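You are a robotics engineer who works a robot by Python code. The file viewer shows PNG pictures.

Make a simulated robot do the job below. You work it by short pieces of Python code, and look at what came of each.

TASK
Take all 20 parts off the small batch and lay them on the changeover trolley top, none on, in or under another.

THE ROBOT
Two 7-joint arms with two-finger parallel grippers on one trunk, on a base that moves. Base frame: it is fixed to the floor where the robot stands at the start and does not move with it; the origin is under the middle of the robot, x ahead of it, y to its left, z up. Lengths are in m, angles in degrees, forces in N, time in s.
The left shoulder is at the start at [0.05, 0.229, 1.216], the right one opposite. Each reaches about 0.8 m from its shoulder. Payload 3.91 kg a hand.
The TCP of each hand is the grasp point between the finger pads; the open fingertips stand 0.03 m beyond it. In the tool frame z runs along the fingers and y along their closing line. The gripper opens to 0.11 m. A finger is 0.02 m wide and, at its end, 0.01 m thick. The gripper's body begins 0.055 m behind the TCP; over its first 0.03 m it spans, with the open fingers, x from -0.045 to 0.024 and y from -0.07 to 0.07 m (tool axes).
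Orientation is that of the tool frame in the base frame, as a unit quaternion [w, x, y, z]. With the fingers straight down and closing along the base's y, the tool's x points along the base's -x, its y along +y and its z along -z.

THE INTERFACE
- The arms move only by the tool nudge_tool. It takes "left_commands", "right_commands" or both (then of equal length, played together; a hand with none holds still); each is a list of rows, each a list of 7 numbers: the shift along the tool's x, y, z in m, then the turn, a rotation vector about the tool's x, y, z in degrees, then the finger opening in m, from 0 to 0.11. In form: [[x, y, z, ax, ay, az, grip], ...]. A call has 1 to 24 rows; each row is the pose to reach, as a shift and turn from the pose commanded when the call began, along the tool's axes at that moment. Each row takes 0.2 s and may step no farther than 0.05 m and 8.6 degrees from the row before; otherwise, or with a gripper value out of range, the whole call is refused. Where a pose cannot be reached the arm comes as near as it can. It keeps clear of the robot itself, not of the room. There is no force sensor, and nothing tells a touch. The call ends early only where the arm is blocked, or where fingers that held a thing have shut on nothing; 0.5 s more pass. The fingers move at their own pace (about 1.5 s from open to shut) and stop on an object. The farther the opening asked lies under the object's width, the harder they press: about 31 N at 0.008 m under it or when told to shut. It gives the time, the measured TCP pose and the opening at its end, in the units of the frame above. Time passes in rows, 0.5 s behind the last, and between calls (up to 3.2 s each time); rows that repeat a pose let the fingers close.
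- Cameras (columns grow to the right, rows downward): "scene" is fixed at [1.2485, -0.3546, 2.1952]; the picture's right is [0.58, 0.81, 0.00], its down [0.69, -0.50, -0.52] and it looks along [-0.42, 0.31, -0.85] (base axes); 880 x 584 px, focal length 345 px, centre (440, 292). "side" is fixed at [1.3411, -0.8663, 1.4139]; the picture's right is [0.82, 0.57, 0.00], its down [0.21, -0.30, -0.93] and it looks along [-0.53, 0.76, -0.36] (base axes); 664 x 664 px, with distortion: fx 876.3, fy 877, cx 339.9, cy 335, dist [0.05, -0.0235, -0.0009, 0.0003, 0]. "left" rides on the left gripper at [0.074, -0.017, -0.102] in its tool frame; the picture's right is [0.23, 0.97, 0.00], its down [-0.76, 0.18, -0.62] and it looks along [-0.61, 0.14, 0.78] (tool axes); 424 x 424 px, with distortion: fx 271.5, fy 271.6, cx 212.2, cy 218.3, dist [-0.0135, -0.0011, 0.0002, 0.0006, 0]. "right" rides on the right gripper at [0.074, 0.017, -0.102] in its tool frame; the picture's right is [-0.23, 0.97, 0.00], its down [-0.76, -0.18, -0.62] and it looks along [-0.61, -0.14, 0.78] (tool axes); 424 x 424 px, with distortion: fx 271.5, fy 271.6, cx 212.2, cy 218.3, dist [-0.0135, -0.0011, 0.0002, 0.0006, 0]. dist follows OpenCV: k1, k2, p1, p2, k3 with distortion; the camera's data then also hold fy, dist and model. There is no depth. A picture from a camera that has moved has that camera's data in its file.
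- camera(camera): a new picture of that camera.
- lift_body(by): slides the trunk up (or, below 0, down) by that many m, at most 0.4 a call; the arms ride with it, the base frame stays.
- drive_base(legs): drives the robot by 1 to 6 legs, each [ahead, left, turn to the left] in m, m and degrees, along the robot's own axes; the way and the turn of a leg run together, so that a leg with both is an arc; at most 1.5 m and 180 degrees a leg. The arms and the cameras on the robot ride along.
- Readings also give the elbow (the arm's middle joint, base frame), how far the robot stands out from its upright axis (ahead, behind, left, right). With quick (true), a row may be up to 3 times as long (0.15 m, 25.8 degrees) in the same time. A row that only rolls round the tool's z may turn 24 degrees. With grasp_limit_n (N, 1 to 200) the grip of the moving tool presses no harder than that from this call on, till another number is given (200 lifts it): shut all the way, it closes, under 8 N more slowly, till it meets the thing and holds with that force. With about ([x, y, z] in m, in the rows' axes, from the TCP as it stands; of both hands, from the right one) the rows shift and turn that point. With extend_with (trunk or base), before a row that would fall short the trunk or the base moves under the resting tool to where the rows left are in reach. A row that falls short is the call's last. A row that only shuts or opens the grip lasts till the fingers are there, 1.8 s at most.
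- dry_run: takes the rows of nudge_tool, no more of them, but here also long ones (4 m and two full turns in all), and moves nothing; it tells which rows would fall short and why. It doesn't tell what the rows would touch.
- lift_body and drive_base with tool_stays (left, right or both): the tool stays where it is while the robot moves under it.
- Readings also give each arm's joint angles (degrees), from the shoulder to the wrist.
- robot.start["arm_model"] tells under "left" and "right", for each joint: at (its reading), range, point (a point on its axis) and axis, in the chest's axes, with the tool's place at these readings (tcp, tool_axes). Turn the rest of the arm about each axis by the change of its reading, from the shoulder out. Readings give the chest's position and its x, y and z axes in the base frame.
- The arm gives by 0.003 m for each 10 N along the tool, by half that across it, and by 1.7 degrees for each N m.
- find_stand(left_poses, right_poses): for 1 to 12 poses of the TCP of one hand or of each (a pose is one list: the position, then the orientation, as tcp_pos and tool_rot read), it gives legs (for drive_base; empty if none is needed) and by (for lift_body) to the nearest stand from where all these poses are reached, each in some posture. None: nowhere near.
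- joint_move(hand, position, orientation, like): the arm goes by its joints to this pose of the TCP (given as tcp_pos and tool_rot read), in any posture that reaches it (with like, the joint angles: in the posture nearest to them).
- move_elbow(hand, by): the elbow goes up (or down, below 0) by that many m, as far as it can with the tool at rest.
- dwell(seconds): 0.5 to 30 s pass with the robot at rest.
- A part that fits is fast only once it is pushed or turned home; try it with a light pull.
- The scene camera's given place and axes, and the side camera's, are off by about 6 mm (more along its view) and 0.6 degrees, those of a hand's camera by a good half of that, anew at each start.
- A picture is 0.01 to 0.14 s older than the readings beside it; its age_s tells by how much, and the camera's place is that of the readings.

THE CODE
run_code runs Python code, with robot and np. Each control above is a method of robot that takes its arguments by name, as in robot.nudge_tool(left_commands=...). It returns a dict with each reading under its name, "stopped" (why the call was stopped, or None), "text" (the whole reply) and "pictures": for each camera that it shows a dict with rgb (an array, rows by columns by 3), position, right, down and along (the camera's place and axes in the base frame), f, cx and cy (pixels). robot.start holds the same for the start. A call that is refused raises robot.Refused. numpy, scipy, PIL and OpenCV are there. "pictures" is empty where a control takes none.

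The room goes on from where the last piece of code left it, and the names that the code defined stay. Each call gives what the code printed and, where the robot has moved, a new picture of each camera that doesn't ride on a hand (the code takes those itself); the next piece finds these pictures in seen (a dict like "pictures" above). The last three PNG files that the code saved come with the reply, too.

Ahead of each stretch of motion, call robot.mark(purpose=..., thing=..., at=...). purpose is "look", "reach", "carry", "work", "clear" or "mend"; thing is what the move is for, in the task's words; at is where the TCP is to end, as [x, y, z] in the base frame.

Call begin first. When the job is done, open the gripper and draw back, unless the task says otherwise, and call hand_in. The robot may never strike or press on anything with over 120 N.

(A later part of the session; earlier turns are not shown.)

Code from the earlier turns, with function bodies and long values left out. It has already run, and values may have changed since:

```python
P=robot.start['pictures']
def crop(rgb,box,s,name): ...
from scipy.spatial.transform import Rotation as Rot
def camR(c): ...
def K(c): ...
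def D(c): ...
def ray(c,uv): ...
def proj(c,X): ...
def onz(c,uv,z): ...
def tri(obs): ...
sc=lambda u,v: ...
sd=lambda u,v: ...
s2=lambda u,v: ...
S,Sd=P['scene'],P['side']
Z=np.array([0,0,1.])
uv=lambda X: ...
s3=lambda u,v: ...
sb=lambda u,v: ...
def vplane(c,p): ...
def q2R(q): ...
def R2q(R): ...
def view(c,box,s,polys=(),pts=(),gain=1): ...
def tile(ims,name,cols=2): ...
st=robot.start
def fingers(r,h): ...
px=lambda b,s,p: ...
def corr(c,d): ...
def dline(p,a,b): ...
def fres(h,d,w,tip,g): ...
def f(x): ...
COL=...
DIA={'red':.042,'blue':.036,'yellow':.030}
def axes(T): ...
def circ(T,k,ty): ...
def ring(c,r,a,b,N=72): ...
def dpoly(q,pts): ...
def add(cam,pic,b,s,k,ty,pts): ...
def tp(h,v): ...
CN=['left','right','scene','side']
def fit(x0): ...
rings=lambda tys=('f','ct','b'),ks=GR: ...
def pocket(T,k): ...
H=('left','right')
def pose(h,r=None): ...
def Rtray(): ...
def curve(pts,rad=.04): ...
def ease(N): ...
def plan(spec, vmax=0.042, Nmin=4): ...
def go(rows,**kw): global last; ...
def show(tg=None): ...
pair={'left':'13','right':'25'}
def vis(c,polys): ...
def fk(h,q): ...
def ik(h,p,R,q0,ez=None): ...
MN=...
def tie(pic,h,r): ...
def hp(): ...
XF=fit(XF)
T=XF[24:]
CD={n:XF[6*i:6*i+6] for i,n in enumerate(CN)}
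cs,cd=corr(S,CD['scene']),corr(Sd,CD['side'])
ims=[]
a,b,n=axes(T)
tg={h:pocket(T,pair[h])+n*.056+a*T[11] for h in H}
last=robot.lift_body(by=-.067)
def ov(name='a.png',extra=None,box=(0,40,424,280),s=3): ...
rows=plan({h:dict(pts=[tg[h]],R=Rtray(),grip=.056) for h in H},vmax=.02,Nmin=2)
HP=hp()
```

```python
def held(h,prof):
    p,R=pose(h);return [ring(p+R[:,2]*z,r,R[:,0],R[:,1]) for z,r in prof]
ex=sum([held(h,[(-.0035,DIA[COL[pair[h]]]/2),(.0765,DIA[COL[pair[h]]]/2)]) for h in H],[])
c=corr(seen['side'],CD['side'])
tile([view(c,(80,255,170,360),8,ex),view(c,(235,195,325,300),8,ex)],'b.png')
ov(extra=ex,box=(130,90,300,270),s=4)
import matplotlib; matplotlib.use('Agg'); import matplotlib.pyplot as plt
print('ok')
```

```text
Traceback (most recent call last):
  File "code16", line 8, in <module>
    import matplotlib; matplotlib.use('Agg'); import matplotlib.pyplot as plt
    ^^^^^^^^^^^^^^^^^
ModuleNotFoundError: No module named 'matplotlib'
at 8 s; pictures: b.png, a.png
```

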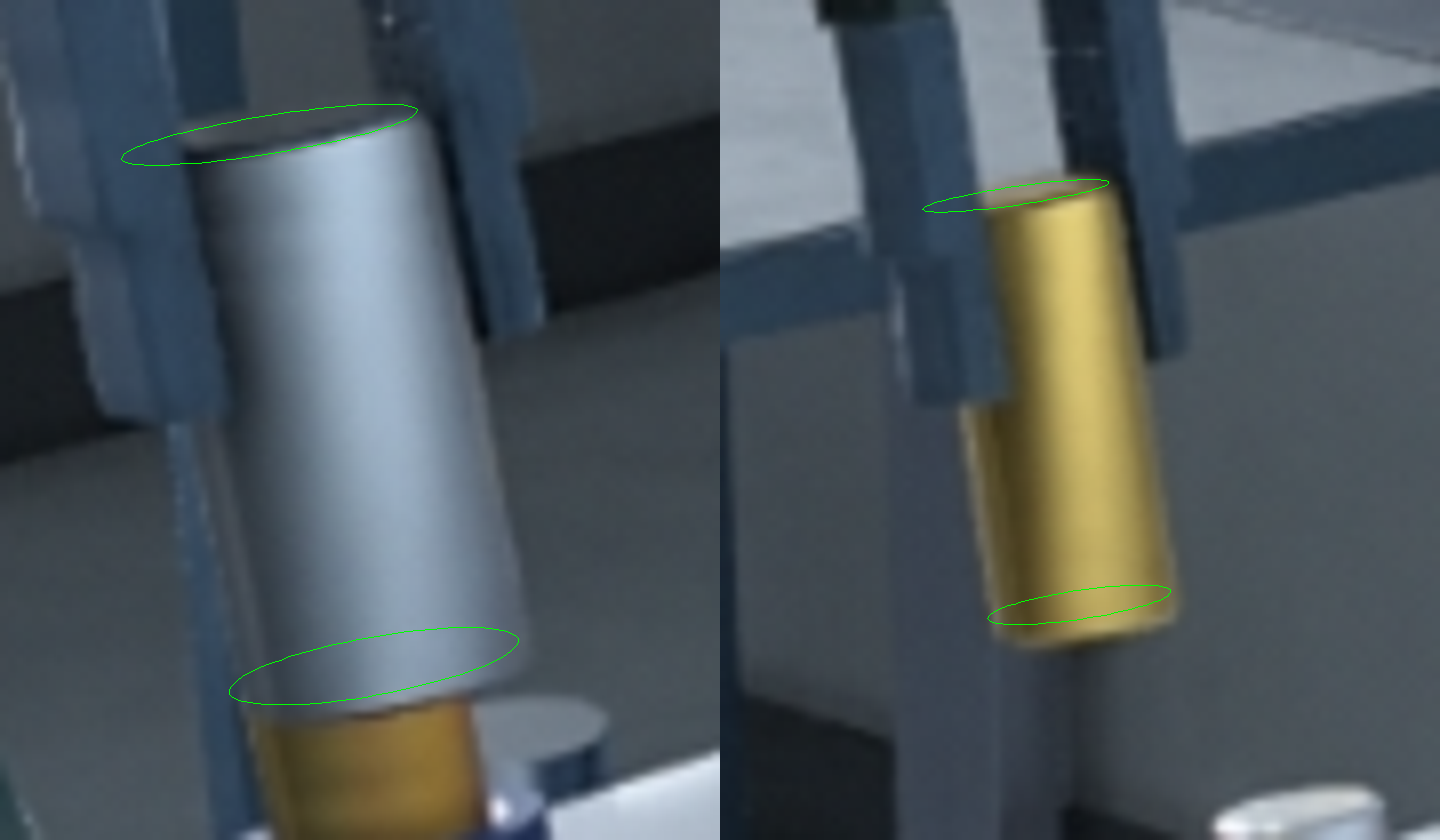

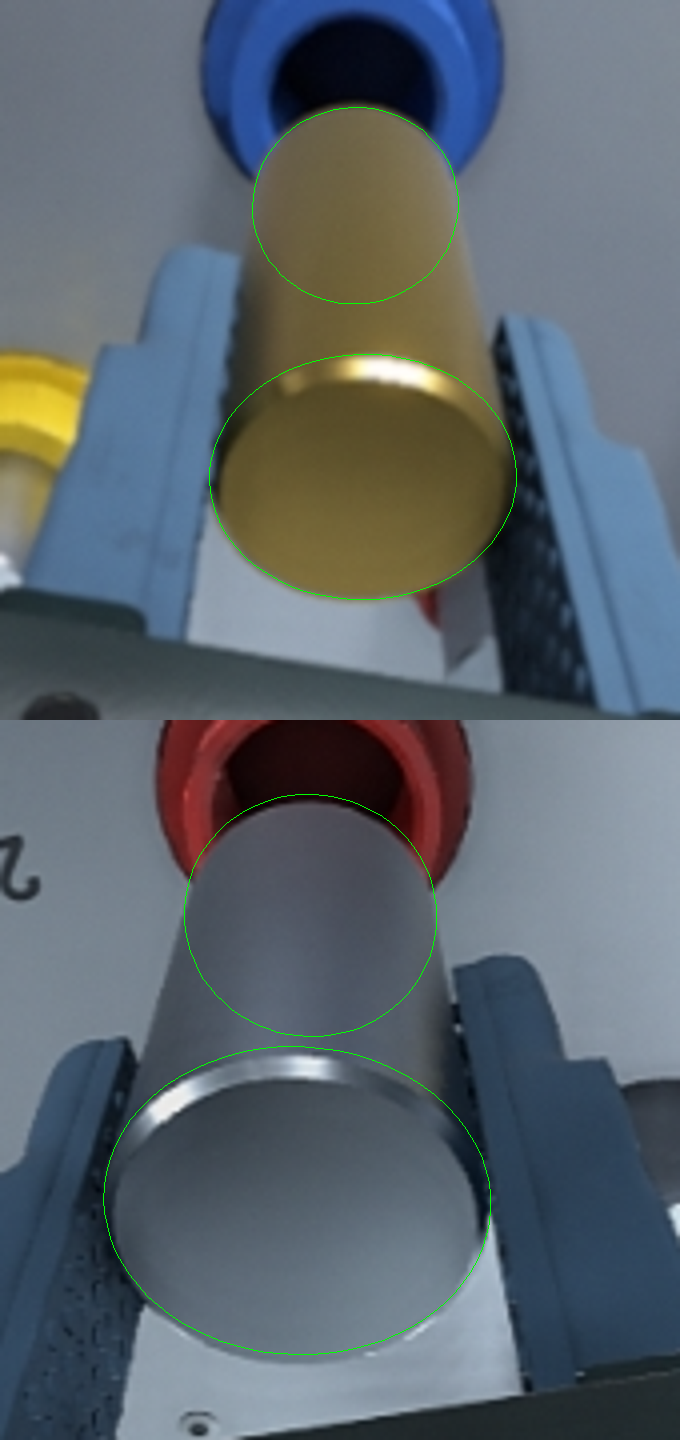

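```python
th=np.radians(-9.4); U=np.array([np.cos(th),np.sin(th),0]); V=np.array([-np.sin(th),np.cos(th),0])
for nm,a_,b_ in [('near',s2(355,720),s3(662,458)),('left',s2(150,460),s3(76,288)),('plFR',s2(632,608),s3(1148,322))]:
    X,e=tri([(cs,a_),(cd,b_)]);print(nm,uv(X))
print('mach',uv(onz(corr(P['left'],CD['left']),(775/2.3,135/2.3),0)))
for ps,pd in [(s2(780,10),(359,20)),(s2(575,1080),(357,230))]:
    a_,b_=vplane(cs,ps);c_,d_=vplane(cd,pd); X=np.append(np.linalg.solve([a_,c_],[b_,d_]),0);print('machine',uv(X))
Rd=np.diag([-1.,1,-1]);C0=np.array([0,0,1.15])
q0=np.array(last['left_joint angles']);p0=fk('left',q0)[0]+C0;print(q0)
for e in [(.44,.16,1.11),(.40,.22,1.11),(.38,.26,1.11),(.34,.3,1.11)]:
    q,err=ik('left',np.array(e)-C0,Rd,np.array([92,45,-87,110,-90,88,-127.]),0.03)
    tr=[fk('left',q0+(q-q0)*t) for t in np.linspace(0,1,21)];X=np.array([t[0]+C0 for t in tr])
    d=np.array(e)-p0;tt=np.clip((X-p0)@d/(d@d),0,1);dev=np.linalg.norm(X-p0-np.outer(tt,d),axis=1)
    print(e,q.round(0),'dev',dev.max().round(3),'zmin',X[:,2].min().round(3),'tilt',max(np.degrees(np.arccos(-t[1][2,2])) for t in tr).round(0),X[10])
def r2(t): t=np.radians(t);return np.array([[np.cos(t),-np.sin(t)],[np.sin(t),np.cos(t)]])
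def Vm(w):
    w=np.radians(w)
    return np.eye(2) if abs(w)<1e-6 else np.array([[np.sin(w),-(1-np.cos(w))],[1-np.cos(w),np.sin(w)]])/w
def leg(A,B):
    w=B[2]-A[2];d=r2(-A[2])@(np.array(B[:2])-A[:2]);return [*map(float,np.linalg.solve(Vm(w),d)),float(w)]
def sweep(A,l,N=20):
    return [(*(np.array(A[:2])+r2(A[2])@Vm(l[2]*t)@np.array(l[:2])*t),A[2]+l[2]*t) for t in np.linspace(0,1,N)]
def dbox(p,b): return np.hypot(max(b[0]-p[0],0,p[0]-b[1]),max(b[2]-p[1],0,p[1]-b[3]))
TRO=(-.82,-.18,.65,1.2);SIGN=(-.68,-.21,1.05,1.2);MACH=(.06,3,.85,3);TAB=(.41,2,-1,1)
LOW=[(.08,.15,.12),(.08,-.15,.12),(-.17,.15,.12),(-.17,-.15,.12)]
def clear(ps,hi):
    m=dict(tro=9,tab=9,sign=9,mach=9)
    for A,B in zip(ps[:-1],ps[1:]):
        for s_ in sweep(A,leg(A,B)):
            R=r2(s_[2])
            for x,y,r in LOW:
                p=R@[x,y]+s_[:2];m['tro']=min(m['tro'],dbox(p,TRO)-r);m['tab']=min(m['tab'],dbox(p,TAB)-r)
            for x,y,r in hi:
                p=R@[x,y]+s_[:2];m['sign']=min(m['sign'],dbox(p,SIGN)-r);m['mach']=min(m['mach'],dbox(p,MACH)-r)
    return {k:round(float(v),3) for k,v in m.items()}
hi=[(.4,.22,.09),(.45,-.16,.09),(.2,.5,.07),(.25,-.45,.07)]
print(clear([(0,0,9.4),(-.5,.33,90)],hi))
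hi=[(.55,.18,.09),(.55,-.18,.09),(.3,.42,.07),(.3,-.42,.07)]
for v in(.07,.14,.21,.28): print(v,clear([(.03,v,0),(-.5,.33,90)],hi),clear([(.03,v,0),(-.3,(v+.2)/2,25),(-.5,.33,90)],hi))
view(corr(seen['scene'],CD['scene']),(290,190,480,310),7,[np.c_[np.array([[.2,.27],[.2,-.27],[-.29,-.27],[-.29,.27],[.2,.27]]),np.zeros(5)]],gain=1.6).save('a.png')
```

```text
near [-0.2053  0.6683  0.8593]
left [-0.795   0.6659  0.8615]
plFR [-0.2291  1.0658  0.8661]
mach [0.0974 0.8567 0.    ]
machine [0.1031 0.8403 0.    ]
machine [0.0649 0.8802 0.    ]
[ -55.8  144.4   63.7   94.5  -70.5   75.6 -137.5]
code17:14: RuntimeWarning: invalid value encountered in arccos
  print(e,q.round(0),'dev',dev.max().round(3),'zmin',X[:,2].min().round(3),'tilt',max(np.degrees(np.arccos(-t[1][2,2])) for t in tr).round(0),X[10])
(0.44, 0.16, 1.11) [  95.   37.  -69.  100.  -81.  113. -115.] dev 0.337 zmin 1.031 tilt 25.0 [0.3898 0.4801 1.0655]
(0.4, 0.22, 1.11) [  96.   51.  -69.  110.  -76.  113. -117.] dev 0.255 zmin 1.057 tilt 20.0 [0.3732 0.4676 1.0934]
(0.38, 0.26, 1.11) [  98.   59.  -70.  114.  -74.  113. -121.] dev 0.211 zmin 1.07 tilt 17.0 [0.3635 0.4671 1.1095]
(0.34, 0.3, 1.11) [ 101.   71.  -72.  121.  -71.  112. -125.] dev 0.166 zmin 1.08 tilt 18.0 [0.3479 0.461  1.1293]
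{'tro': 0.082, 'tab': 0.187, 'sign': 0.18, 'mach': 0.097}
0.07 {'tro': 0.041, 'tab': 0.18, 'sign': 0.029, 'mach': -0.072} {'tro': 0.106, 'tab': 0.18, 'sign': 0.07, 'mach': 0.063}
0.14 {'tro': 0.016, 'tab': 0.18, 'sign': 0.016, 'mach': -0.084} {'tro': 0.096, 'tab': 0.18, 'sign': 0.065, 'mach': 0.054}
0.21 {'tro': -0.013, 'tab': 0.18, 'sign': -0.001, 'mach': -0.09} {'tro': 0.084, 'tab': 0.18, 'sign': 0.059, 'mach': 0.047}
0.28 {'tro': -0.048, 'tab': 0.18, 'sign': -0.019, 'mach': -0.09} {'tro': 0.068, 'tab': 0.18, 'sign': 0.052, 'mach': 0.026}
at 8 s; pictures: a.png
```

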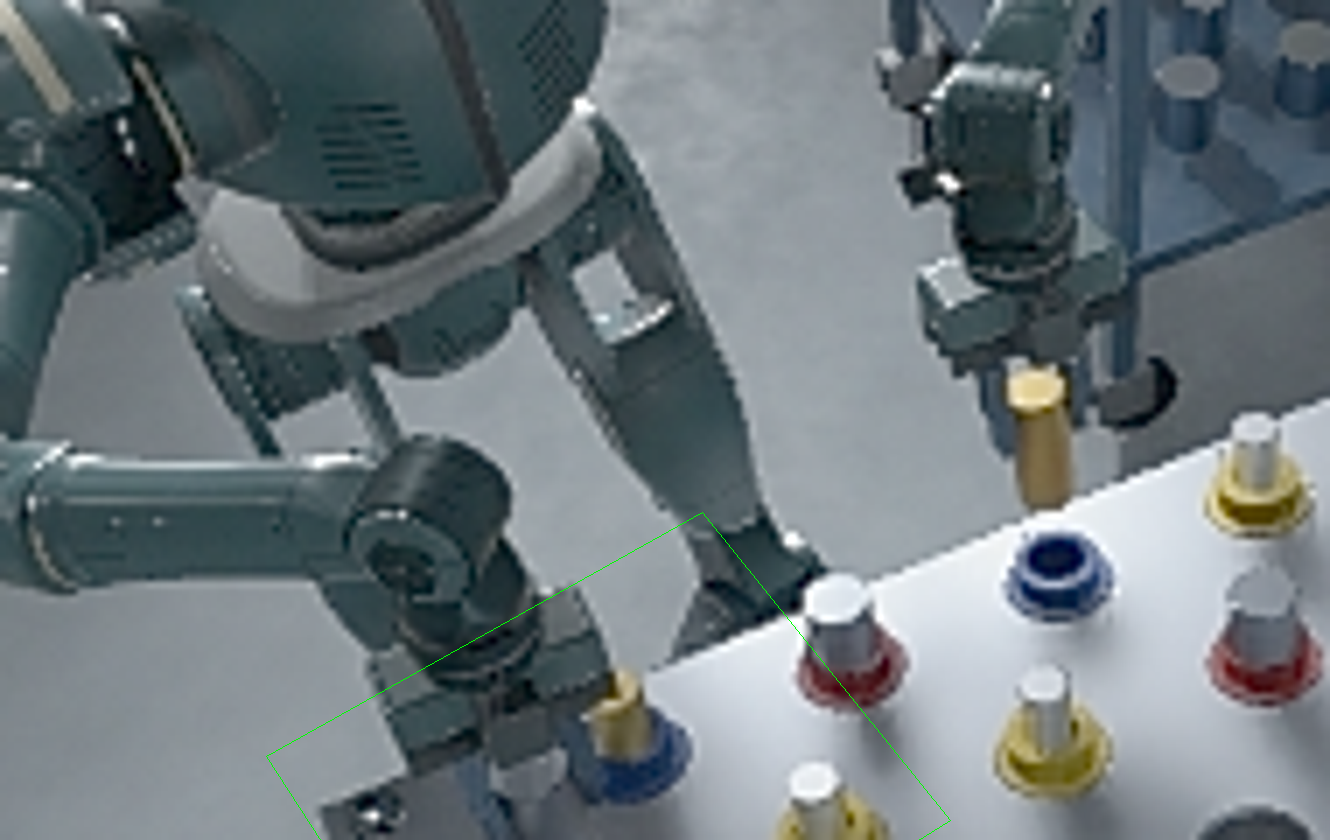

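```python
def base(r=None):
    r=r or last;c=np.array(r['chest position']);x=np.array(r['chest axes'][0]);return (float(c@U),float(c@V),float(np.degrees(np.arctan2(x@V,x@U))))
def W(u,v,z): return u*U+v*V+z*Z
def rel(x,y,z,B=None):
    B=B or base();p=r2(B[2])@[x,y]+B[:2];return W(p[0],p[1],z)
def Rz(d): return Rot.from_euler('z',d,degrees=True).as_matrix()
def Rdown(hd): return Rz(hd+np.degrees(th))@Rd
def drive(ps):
    global last
    ps=[base()]+list(ps);last=robot.drive_base(legs=[leg(A,B) for A,B in zip(ps[:-1],ps[1:])])
    if last['stopped']: print('STOPPED',last['text'])
    print('base',np.round(base(),3),'asked',np.round(ps[-1],3),'t',last['time'])
ZT=.86
COLU=[-.5+.092*(i-2.5) for i in range(6)];ROWV=dict(A=.728,B=.812,C=.89,D=.955)
print(base(),clear([base(),(-.3,.1,35),(-.5,.375,90)],[(.34,.32,.09),(.45,-.16,.09),(.15,.53,.07)]))
rows=plan({'left':dict(pts=[rel(.34,.32,1.11)],R=Rd,grip=0),'right':dict(pts=[rel(.45,-.16,1.11)],R=Rd,grip=0)})
d=robot.dry_run(left_commands=rows['left'],right_commands=rows['right'])['text'];print(d)
if d.startswith('every'):
    robot.mark(purpose='carry',thing='brass and steel billets to the changeover trolley top',at=W(COLU[4],ROWV['D'],ZT+.08).tolist())
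    go(rows);show();print(last['left_joint angles'],last['left_elbow'])
    drive([(-.3,.1,35)]);show()
```

```text
(0.002253445014287591, 0.0010825828225047719, 9.400000000000002) {'tro': 0.075, 'tab': 0.184, 'sign': 0.135, 'mach': 0.149}
every row is in reach
left [0.3441 0.3189 1.1078] uv [0.2874 0.3708 1.1078] gap 0.0358 z [ 0.  0. -1.] 
right [ 0.4512 -0.1589  1.1099] uv [ 0.4711 -0.0831  1.1099] gap 0.0418 z [-0.     0.004 -1.   ] 
t 10.5 [0.0019, 0.0005, -0.2] [0.497, 0.295, 0.586, 0.469] [0.0021, 0.0009, 1.1501]
[-36.7, 108.4, 59.9, 119.6, -66.2, 100.7, -133.9] [0.1262, 0.5155, 1.2354]
base [-0.299  0.099 34.994] asked [-0.3  0.1 35. ] t 13.2
left [-0.1084  0.5844  1.1085] uv [-0.2024  0.5588  1.1085] gap 0.0358 z [ 0.0019  0.0004 -1.    ] 
right [0.195  0.1969 1.1099] uv [0.1602 0.2261 1.1099] gap 0.0418 z [ 0.0015  0.0024 -1.    ] 
t 13.2 [-0.2802, 0.1447, 25.5] [0.498, 0.295, 0.586, 0.468] [-0.2792, 0.147, 1.15]
at 13 s; pictures: scene, side
```

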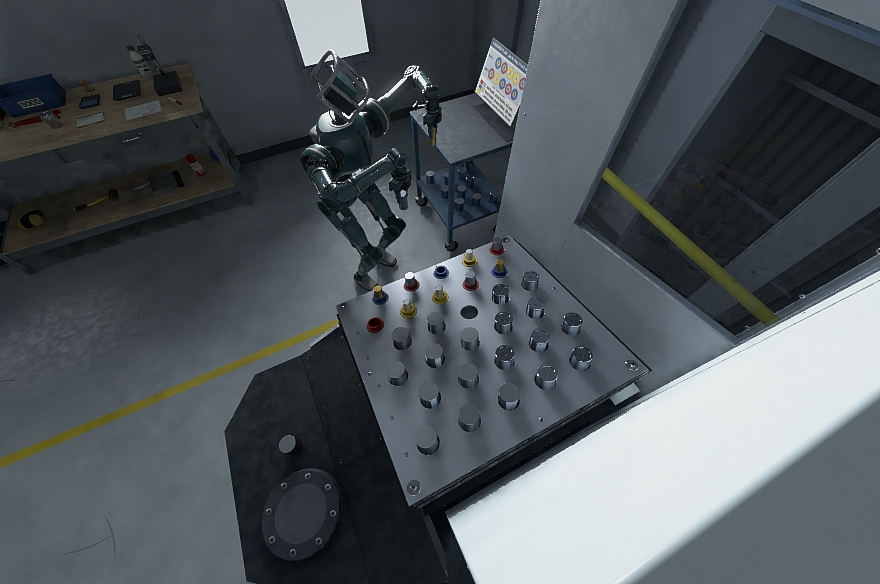

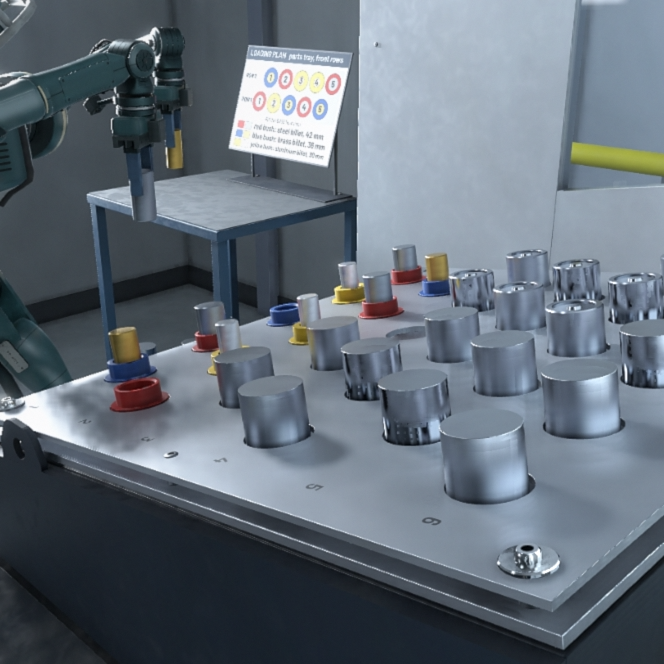

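```python
HPm=hp();Rm=last
TRP=lambda z=None:[np.array([W(u,v,z or ZT) for u,v in zip(np.r_[np.linspace(-.8,-.205,20),np.full(20,-.205)],np.r_[np.full(20,.667),np.linspace(.667,1.17,20)])])]
def segs(c,polys): return vis(c,[p[i:i+2] for p in polys for i in range(len(p)-1)])
c=corr(HPm['left'],CD['left']);view(c,(0,0,424,300),3.4,segs(c,TRP())).save('a.png')
fp=np.array([rel(x,y,0) for x,y in [[.2,.27],[.2,-.27],[-.29,-.27],[-.29,.27],[.2,.27]]])
view(corr(seen['scene'],CD['scene']),(310,170,480,310),7,[fp,fp+[0,0,.45]],gain=1.6).save('b.png')
```

```text
at 13 s; pictures: a.png, b.png
```

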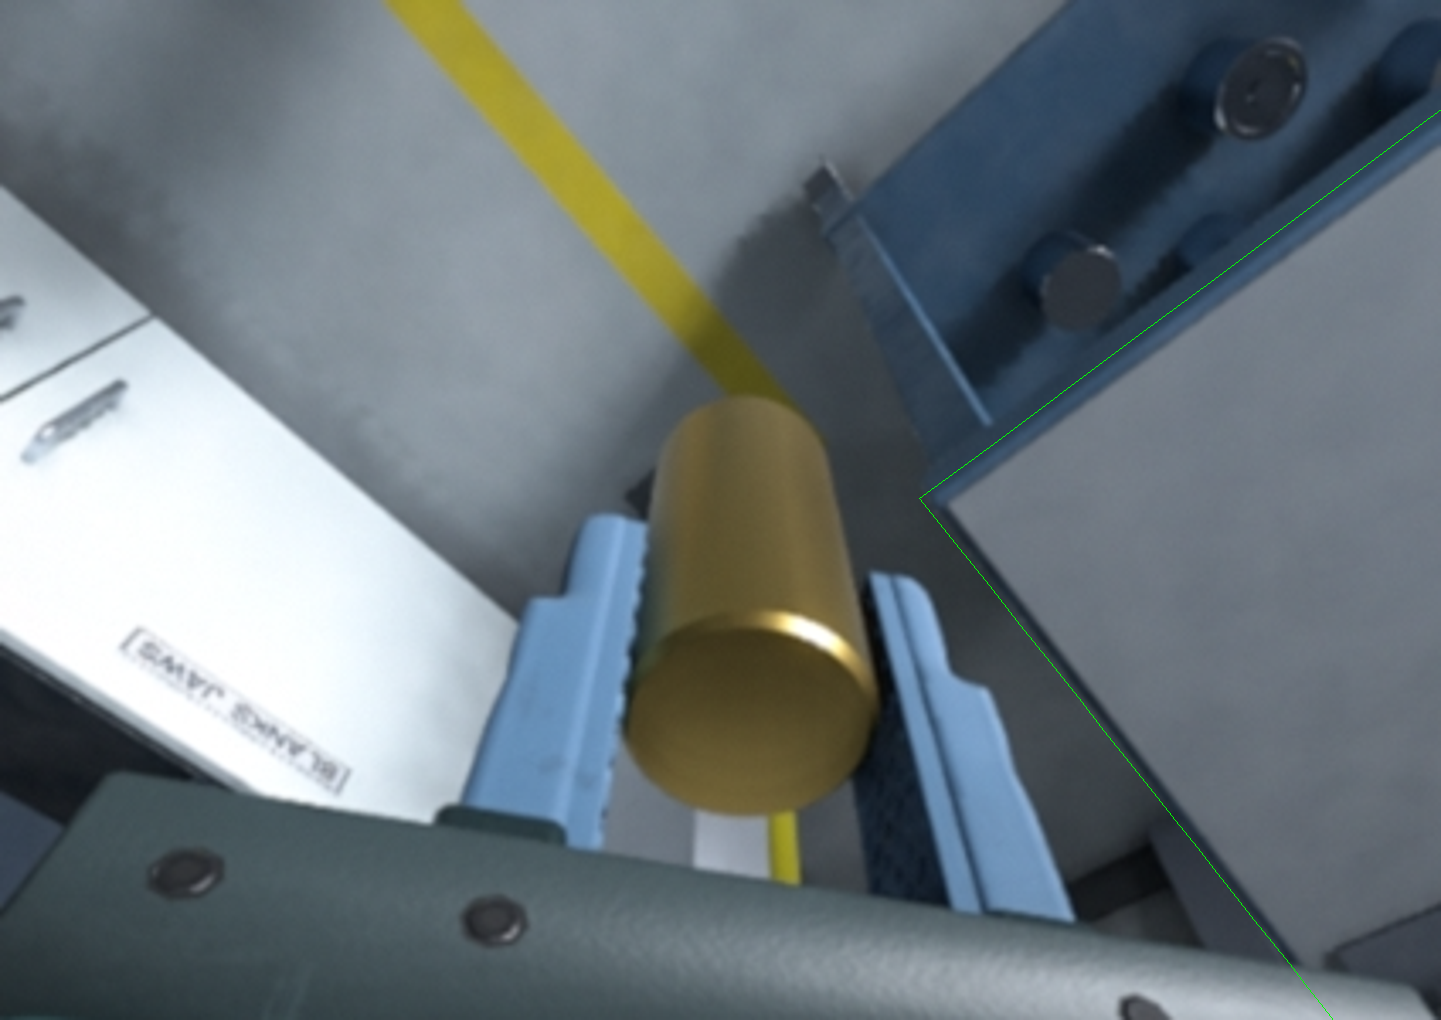

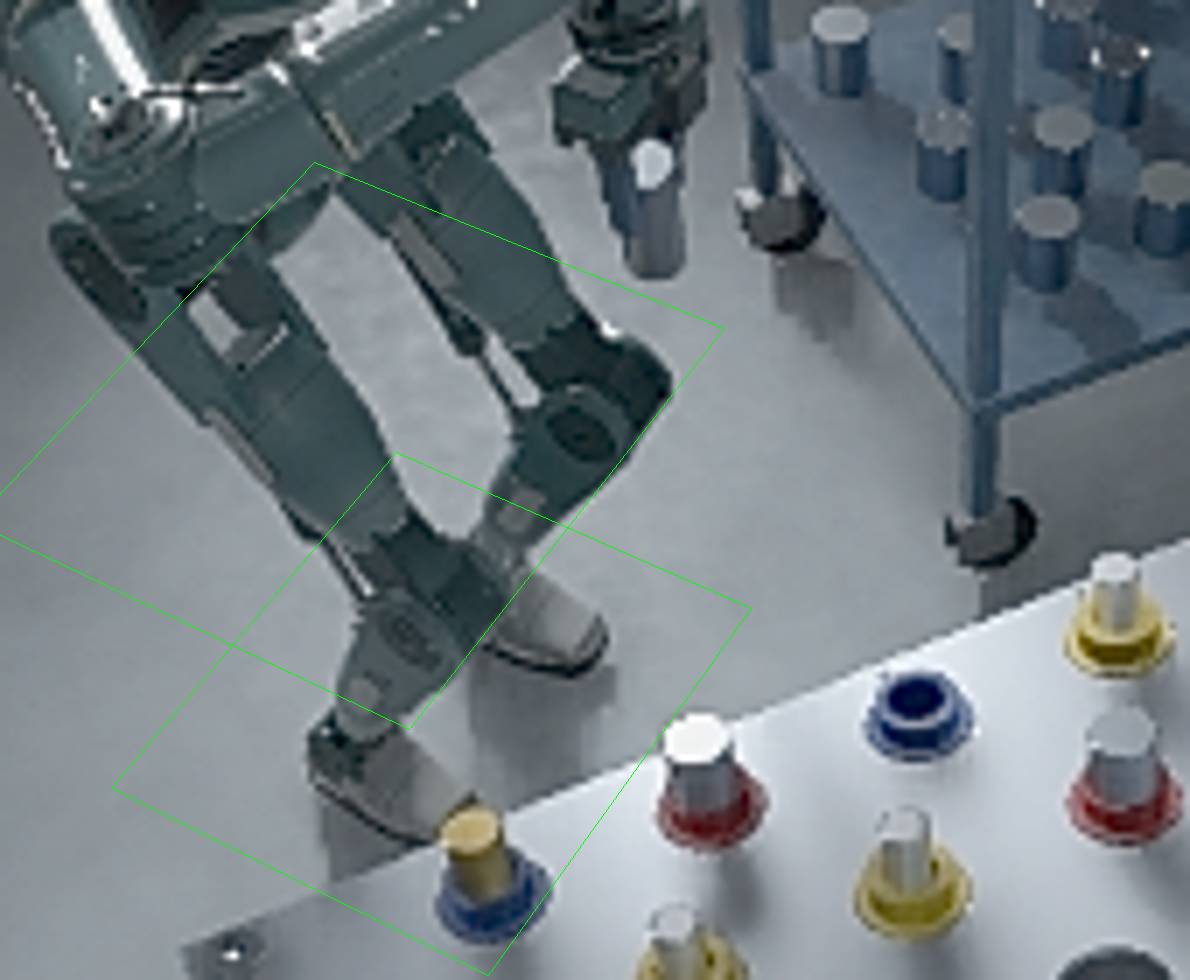

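```python
LOW=[(.12,.13,.09),(.12,-.13,.09),(-.2,.13,.1),(-.2,-.13,.1),(-.05,0,.24)]
drive([(-.5,.37,90)]);show()
HPt=hp();Rt_=last
ims=[]
for h in H:
    c=corr(HPt[h],CD[h]);ims.append(view(c,(0,0,424,300),3.4,segs(c,TRP())))
ims[0].save('a.png');ims[1].save('b.png')
ex=sum([held(h,[(-.0045,DIA[COL[pair[h]]]/2),(.080,DIA[COL[pair[h]]]/2)]) for h in H],[])
view(corr(seen['side'],CD['side']),(70,60,370,260),5,ex+TRP()).save('c.png')
```

```text
base [-0.496  0.37  89.665] asked [-0.5   0.37 90.  ] t 16.6
left [-0.6853  0.8397  1.1097] uv [-0.8132  0.7165  1.1097] gap 0.0358 z [ 0.0002  0.0028 -1.    ] 
right [-0.1959  0.864   1.1096] uv [-0.3344  0.8204  1.1096] gap 0.0418 z [-0.0013  0.0015 -1.    ] 
t 16.6 [-0.4294, 0.4461, 80.1] [0.498, 0.295, 0.586, 0.469] [-0.4291, 0.4456, 1.1502]
at 17 s; pictures: scene, side, a.png, b.png, c.png
```

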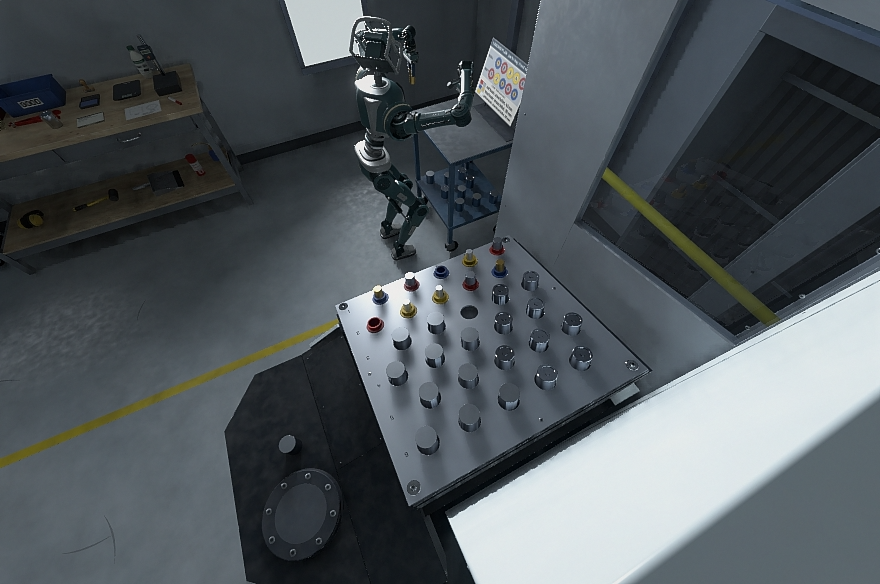

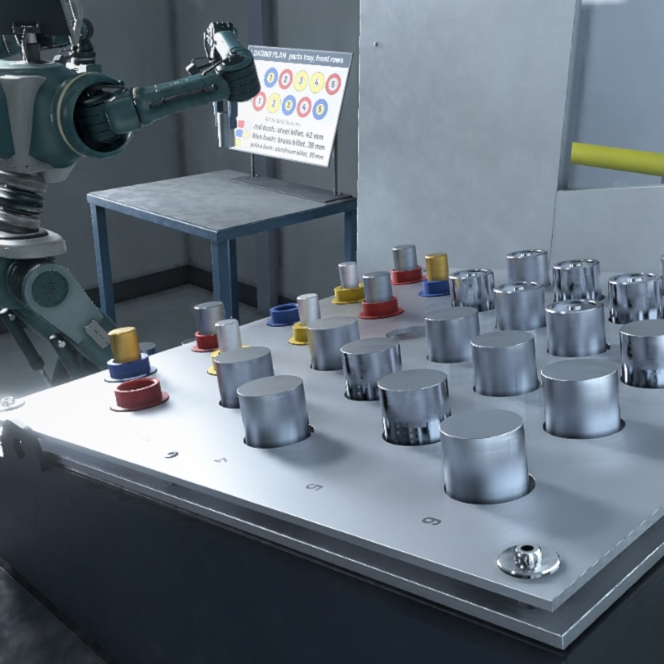

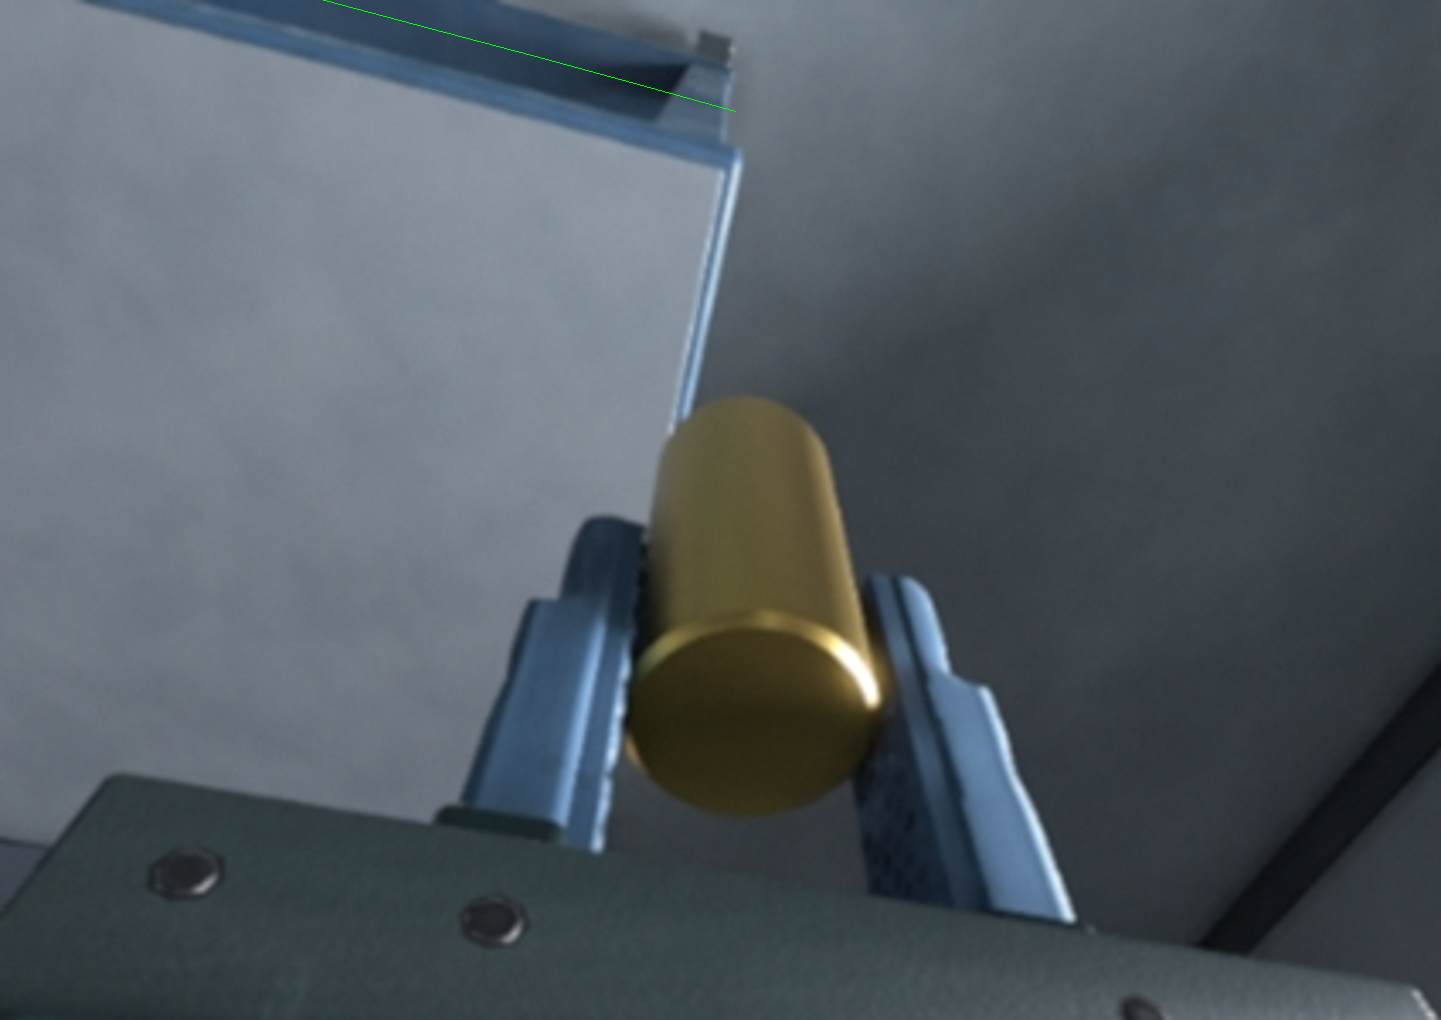

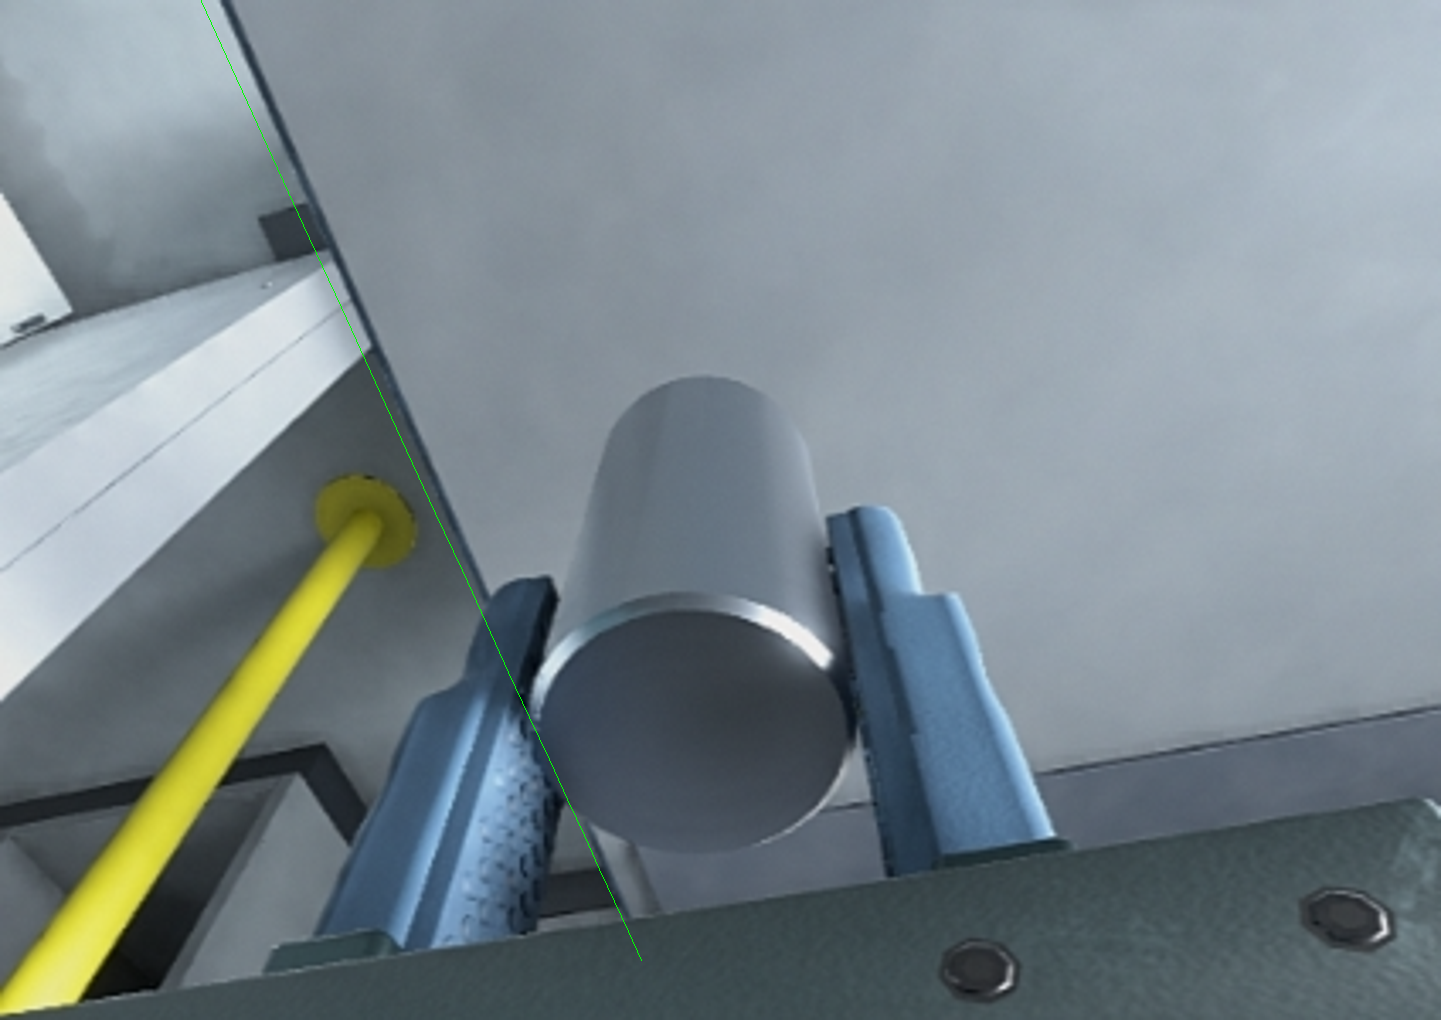

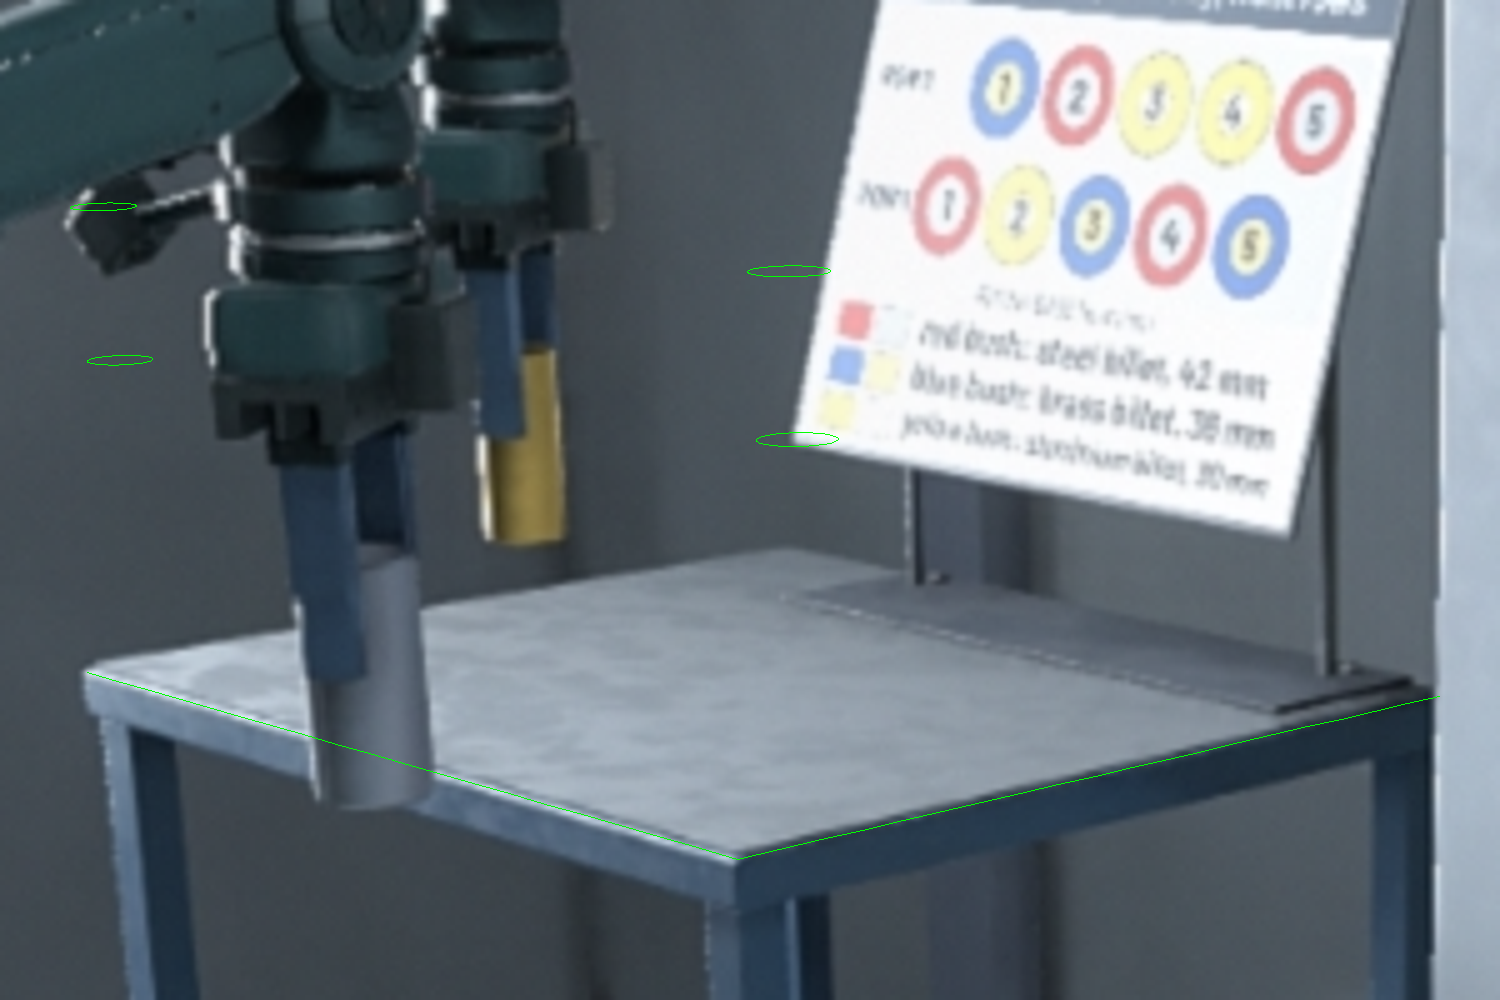

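```python
cl1=corr(HPm['left'],CD['left']);cl2=corr(HPt['left'],CD['left']);cr2=corr(HPt['right'],CD['right'])
z0=(0,0)
for nm,c,p,q in [('near',cl1,(950,503),(737,851)),('left',cl2,(723,172),(100,668)),('plate',cl1,(1336,962),(1278,706))]:
    X,e=tri([(c,px(z0,3.4,p)),(cd,px((70,60),5,q))]);print(nm,uv(X),e)
for c,ps in [(cl1,[(950,503),(1440,152),(1305,965)]),(cl2,[(723,172),(80,2),(672,430),(20,841)]),(cr2,[(235,2),(490,590),(1045,773),(1438,707)])]:
    print([uv(onz(c,px(z0,3.4,p),.862))[:2] for p in ps])
view(corr(seen['side'],CD['side']),(190,90,290,170),10,ex+fingers(last,'right')).save('c.png')
```

```text
near [-0.2139  0.6749  0.8614] [0.001, 0.001]
left [-0.8018  0.6806  0.861 ] [0.0039, 0.0039]
plate [-0.228   1.0648  0.8689] [0.0011, 0.0011]
[array([-0.2135,  0.6756]), array([-0.3997,  0.6778]), array([-0.212 ,  1.0687])]
[array([-0.7999,  0.6839]), array([-0.6   ,  0.6831]), array([-0.8001,  0.772 ]), array([-0.496 ,  1.0737])]
[array([-0.2153,  0.7145]), array([-0.2138,  0.9156]), array([-0.4401,  1.0737]), array([-0.6201,  1.0748])]
at 17 s; pictures: c.png
```

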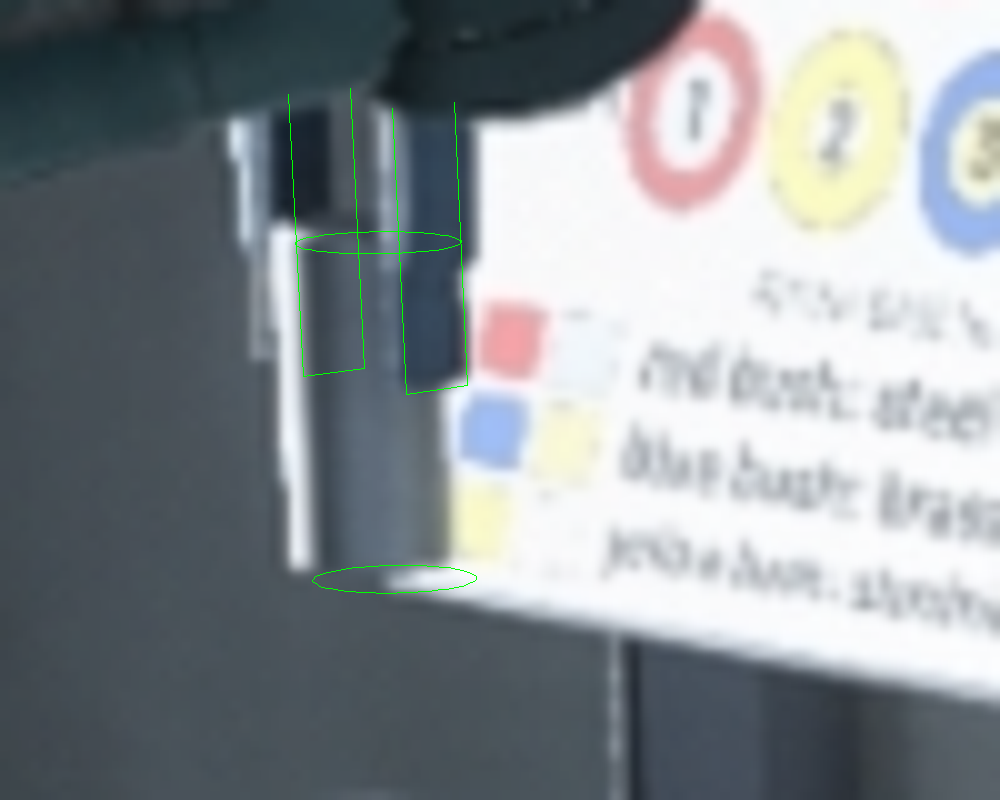

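```python
ZT=.859;COLU=[-.507+.092*(i-2.5) for i in range(6)];ROWV=dict(A=.74,B=.824,C=.90,D=.965)
def torel(X,B=None):
    B=B or base();q=uv(X);return np.r_[r2(-B[2])@(q[:2]-B[:2]),q[2]]
E=W(COLU[1]-.03,.87,1.09);e=torel(E)
q0=np.array(last['left_joint angles']);p0=fk('left',q0)[0]+C0
q,err=ik('left',e-C0,Rd,np.array([92,45,-87,110,-90,88,-127.]),0.06)
tr=[fk('left',q0+(q-q0)*t) for t in np.linspace(0,1,11)];X=np.array([t[0]+C0 for t in tr])
print(q0,q.round(0),err,last['right_joint angles']);print(np.c_[X,[np.degrees(np.arccos(min(1,-t[1][2,2]))) for t in tr]])
if X[:,2].min()>1.0:
    robot.mark(purpose='carry',thing='brass billet to the changeover trolley top',at=W(COLU[1],ROWV['D'],ZT+.08).tolist())
    try:
        last=robot.joint_move(hand='left',position=E.tolist(),orientation=[float(x) for x in R2q(Rdown(90))],like=q.tolist());print(last['text'])
    except robot.Refused as ex_: print('refused',ex_)
```

```text
[ -36.7  108.4   60.   119.6  -66.2  100.7 -133.9] [ 103.   37.  -85.   87.  -80.  103. -128.] 0.0007996931906864179 [107.2, 38.3, -85.3, 97.2, -74.5, 103.1, -118.8]
[[ 0.3437  0.3195  1.11    0.1664]
 [ 0.3432  0.3643  1.1069  4.6544]
 [ 0.3433  0.394   1.0924 10.7931]
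 [ 0.3504  0.4044  1.0703 17.5628]
 [ 0.367   0.3946  1.0475 23.8268]
 [ 0.3916  0.3665  1.0309 28.4007]
 [ 0.4192  0.3254  1.0247 30.1919]
 [ 0.4448  0.2784  1.0293 28.3823]
 [ 0.4658  0.2339  1.0424 22.5974]
 [ 0.4832  0.1997  1.0622 12.96  ]
 [ 0.4994  0.1818  1.09    0.    ]]
refused it found no way there; nothing moved
at 17 s; pictures: scene, side
```

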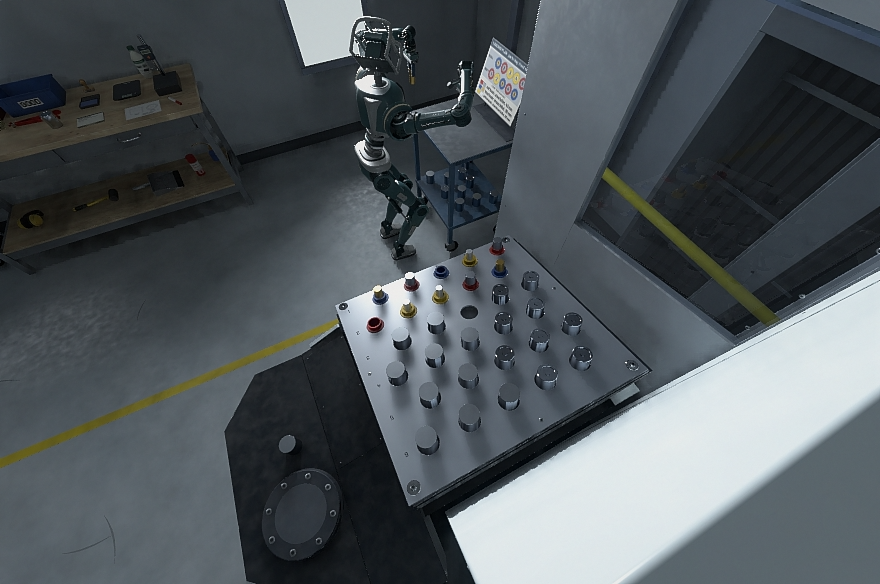

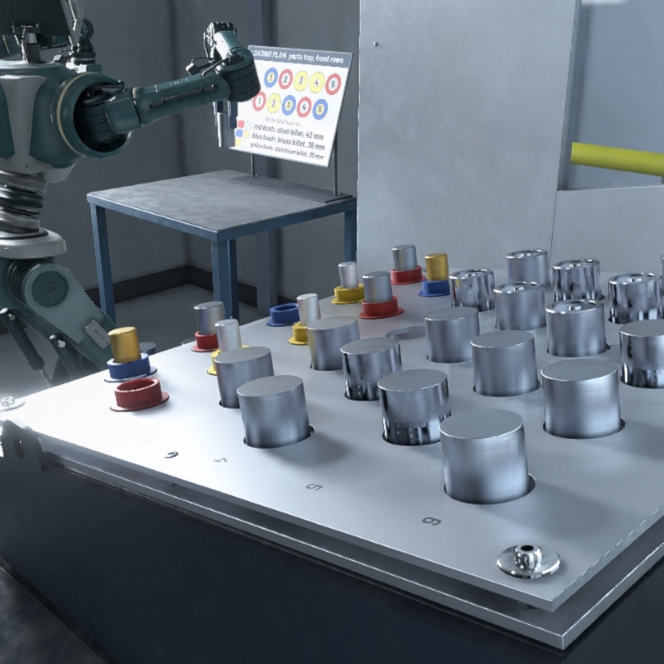

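```python
for e in [(.47,.22,1.05),(.44,.25,1.06),(.42,.27,1.06),(.40,.29,1.07)]:
  for ez in(.05,.0,-.03):
    e=np.array(e);q,err=ik('left',e-C0,Rd,np.array([92,45,-87,110,-90,88,-127.]),ez)
    tr=[fk('left',q0+(q-q0)*t) for t in np.linspace(0,1,21)];X=np.array([t[0]+C0 for t in tr])
    d=e-p0;tt=np.clip((X-p0)@d/(d@d),0,1);dev=np.linalg.norm(X-p0-np.outer(tt,d),axis=1)
    print(e,ez,q.round(0),'dev',dev.max().round(3),'sink',(e[2]-X[:,2].min()).round(3),'tilt',max(np.degrees(np.arccos(min(1,-t[1][2,2]))) for t in tr).round(0))
```

```text
[0.47 0.22 1.05] 0.05 [ 103.   47.  -91.   98.  -80.   97. -128.] dev 0.094 sink 0.032 tilt 25.0
[0.47 0.22 1.05] 0.0 [  88.   45.  -72.   98.  -89.  107. -127.] dev 0.106 sink 0.035 tilt 21.0
[0.47 0.22 1.05] -0.03 [  80.   43.  -60.   98.  -94.  114. -127.] dev 0.114 sink 0.039 tilt 19.0
[0.44 0.25 1.06] 0.05 [ 105.   54.  -90.  105.  -79.   99. -128.] dev 0.083 sink 0.028 tilt 21.0
[0.44 0.25 1.06] 0.0 [  88.   53.  -69.  105.  -86.  109. -127.] dev 0.094 sink 0.029 tilt 17.0
[0.44 0.25 1.06] -0.03 [  80.   50.  -58.  105.  -90.  115. -127.] dev 0.1 sink 0.031 tilt 16.0
[0.42 0.27 1.06] 0.05 [ 107.   60.  -92.  109.  -78.   99. -129.] dev 0.079 sink 0.022 tilt 19.0
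[0.42 0.27 1.06] 0.0 [  88.   58.  -68.  109.  -84.  109. -128.] dev 0.089 sink 0.022 tilt 15.0
[0.42 0.27 1.06] -0.03 [  78.   55.  -56.  109.  -88.  115. -127.] dev 0.095 sink 0.024 tilt 13.0
[0.4  0.29 1.07] 0.05 [ 109.   64.  -92.  113.  -76.  101. -131.] dev 0.075 sink 0.021 tilt 16.0
[0.4  0.29 1.07] 0.0 [  87.   62.  -65.  113.  -82.  111. -129.] dev 0.084 sink 0.02 tilt 12.0
[0.4  0.29 1.07] -0.03 [  80.   60.  -56.  113.  -85.  115. -128.] dev 0.088 sink 0.021 tilt 12.0
at 17 s; pictures: none, as the robot has not moved
```

```python
e=np.array([.44,.25,1.06]);q,err=ik('left',e-C0,Rd,np.array([92,45,-87,110,-90,88,-127.]),.025)
try:
    last=robot.joint_move(hand='left',position=rel(*e).tolist(),orientation=[float(x) for x in R2q(Rdown(90))],like=q.tolist());print(last['text'])
except robot.Refused as ex_: print('refused',ex_)
slot={'left':W(COLU[1],ROWV['D'],ZT+.08),'right':W(COLU[4],ROWV['D'],ZT+.08)}
rows=plan({h:dict(pts=[slot[h]+Z*.07,slot[h]+Z*.008],R=Rdown(90),grip=0,rad=.06,r1=.04) for h in H})
print(robot.dry_run(left_commands=rows['left'],right_commands=rows['right'])['text'])
HP=hp();ex=sum([held(h,[(-.0035,DIA[COL[pair[h]]]/2),(.079,DIA[COL[pair[h]]]/2)]) for h in H],[]);ov(extra=ex,box=(130,90,300,270),s=3)
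```

```text
refused it found no way there; nothing moved
left hand would fall short: row 8, 9, 10, 11, 12, 13 (row 8: joint 1, 2 at its end (1 is at the shoulder); short by 0.016 m and 0.0 degrees; another posture of the arm reaches the last pose; with extend_with the robot looks for a place from which the rows are in reach)
at 17 s; pictures: scene, side, a.png
```

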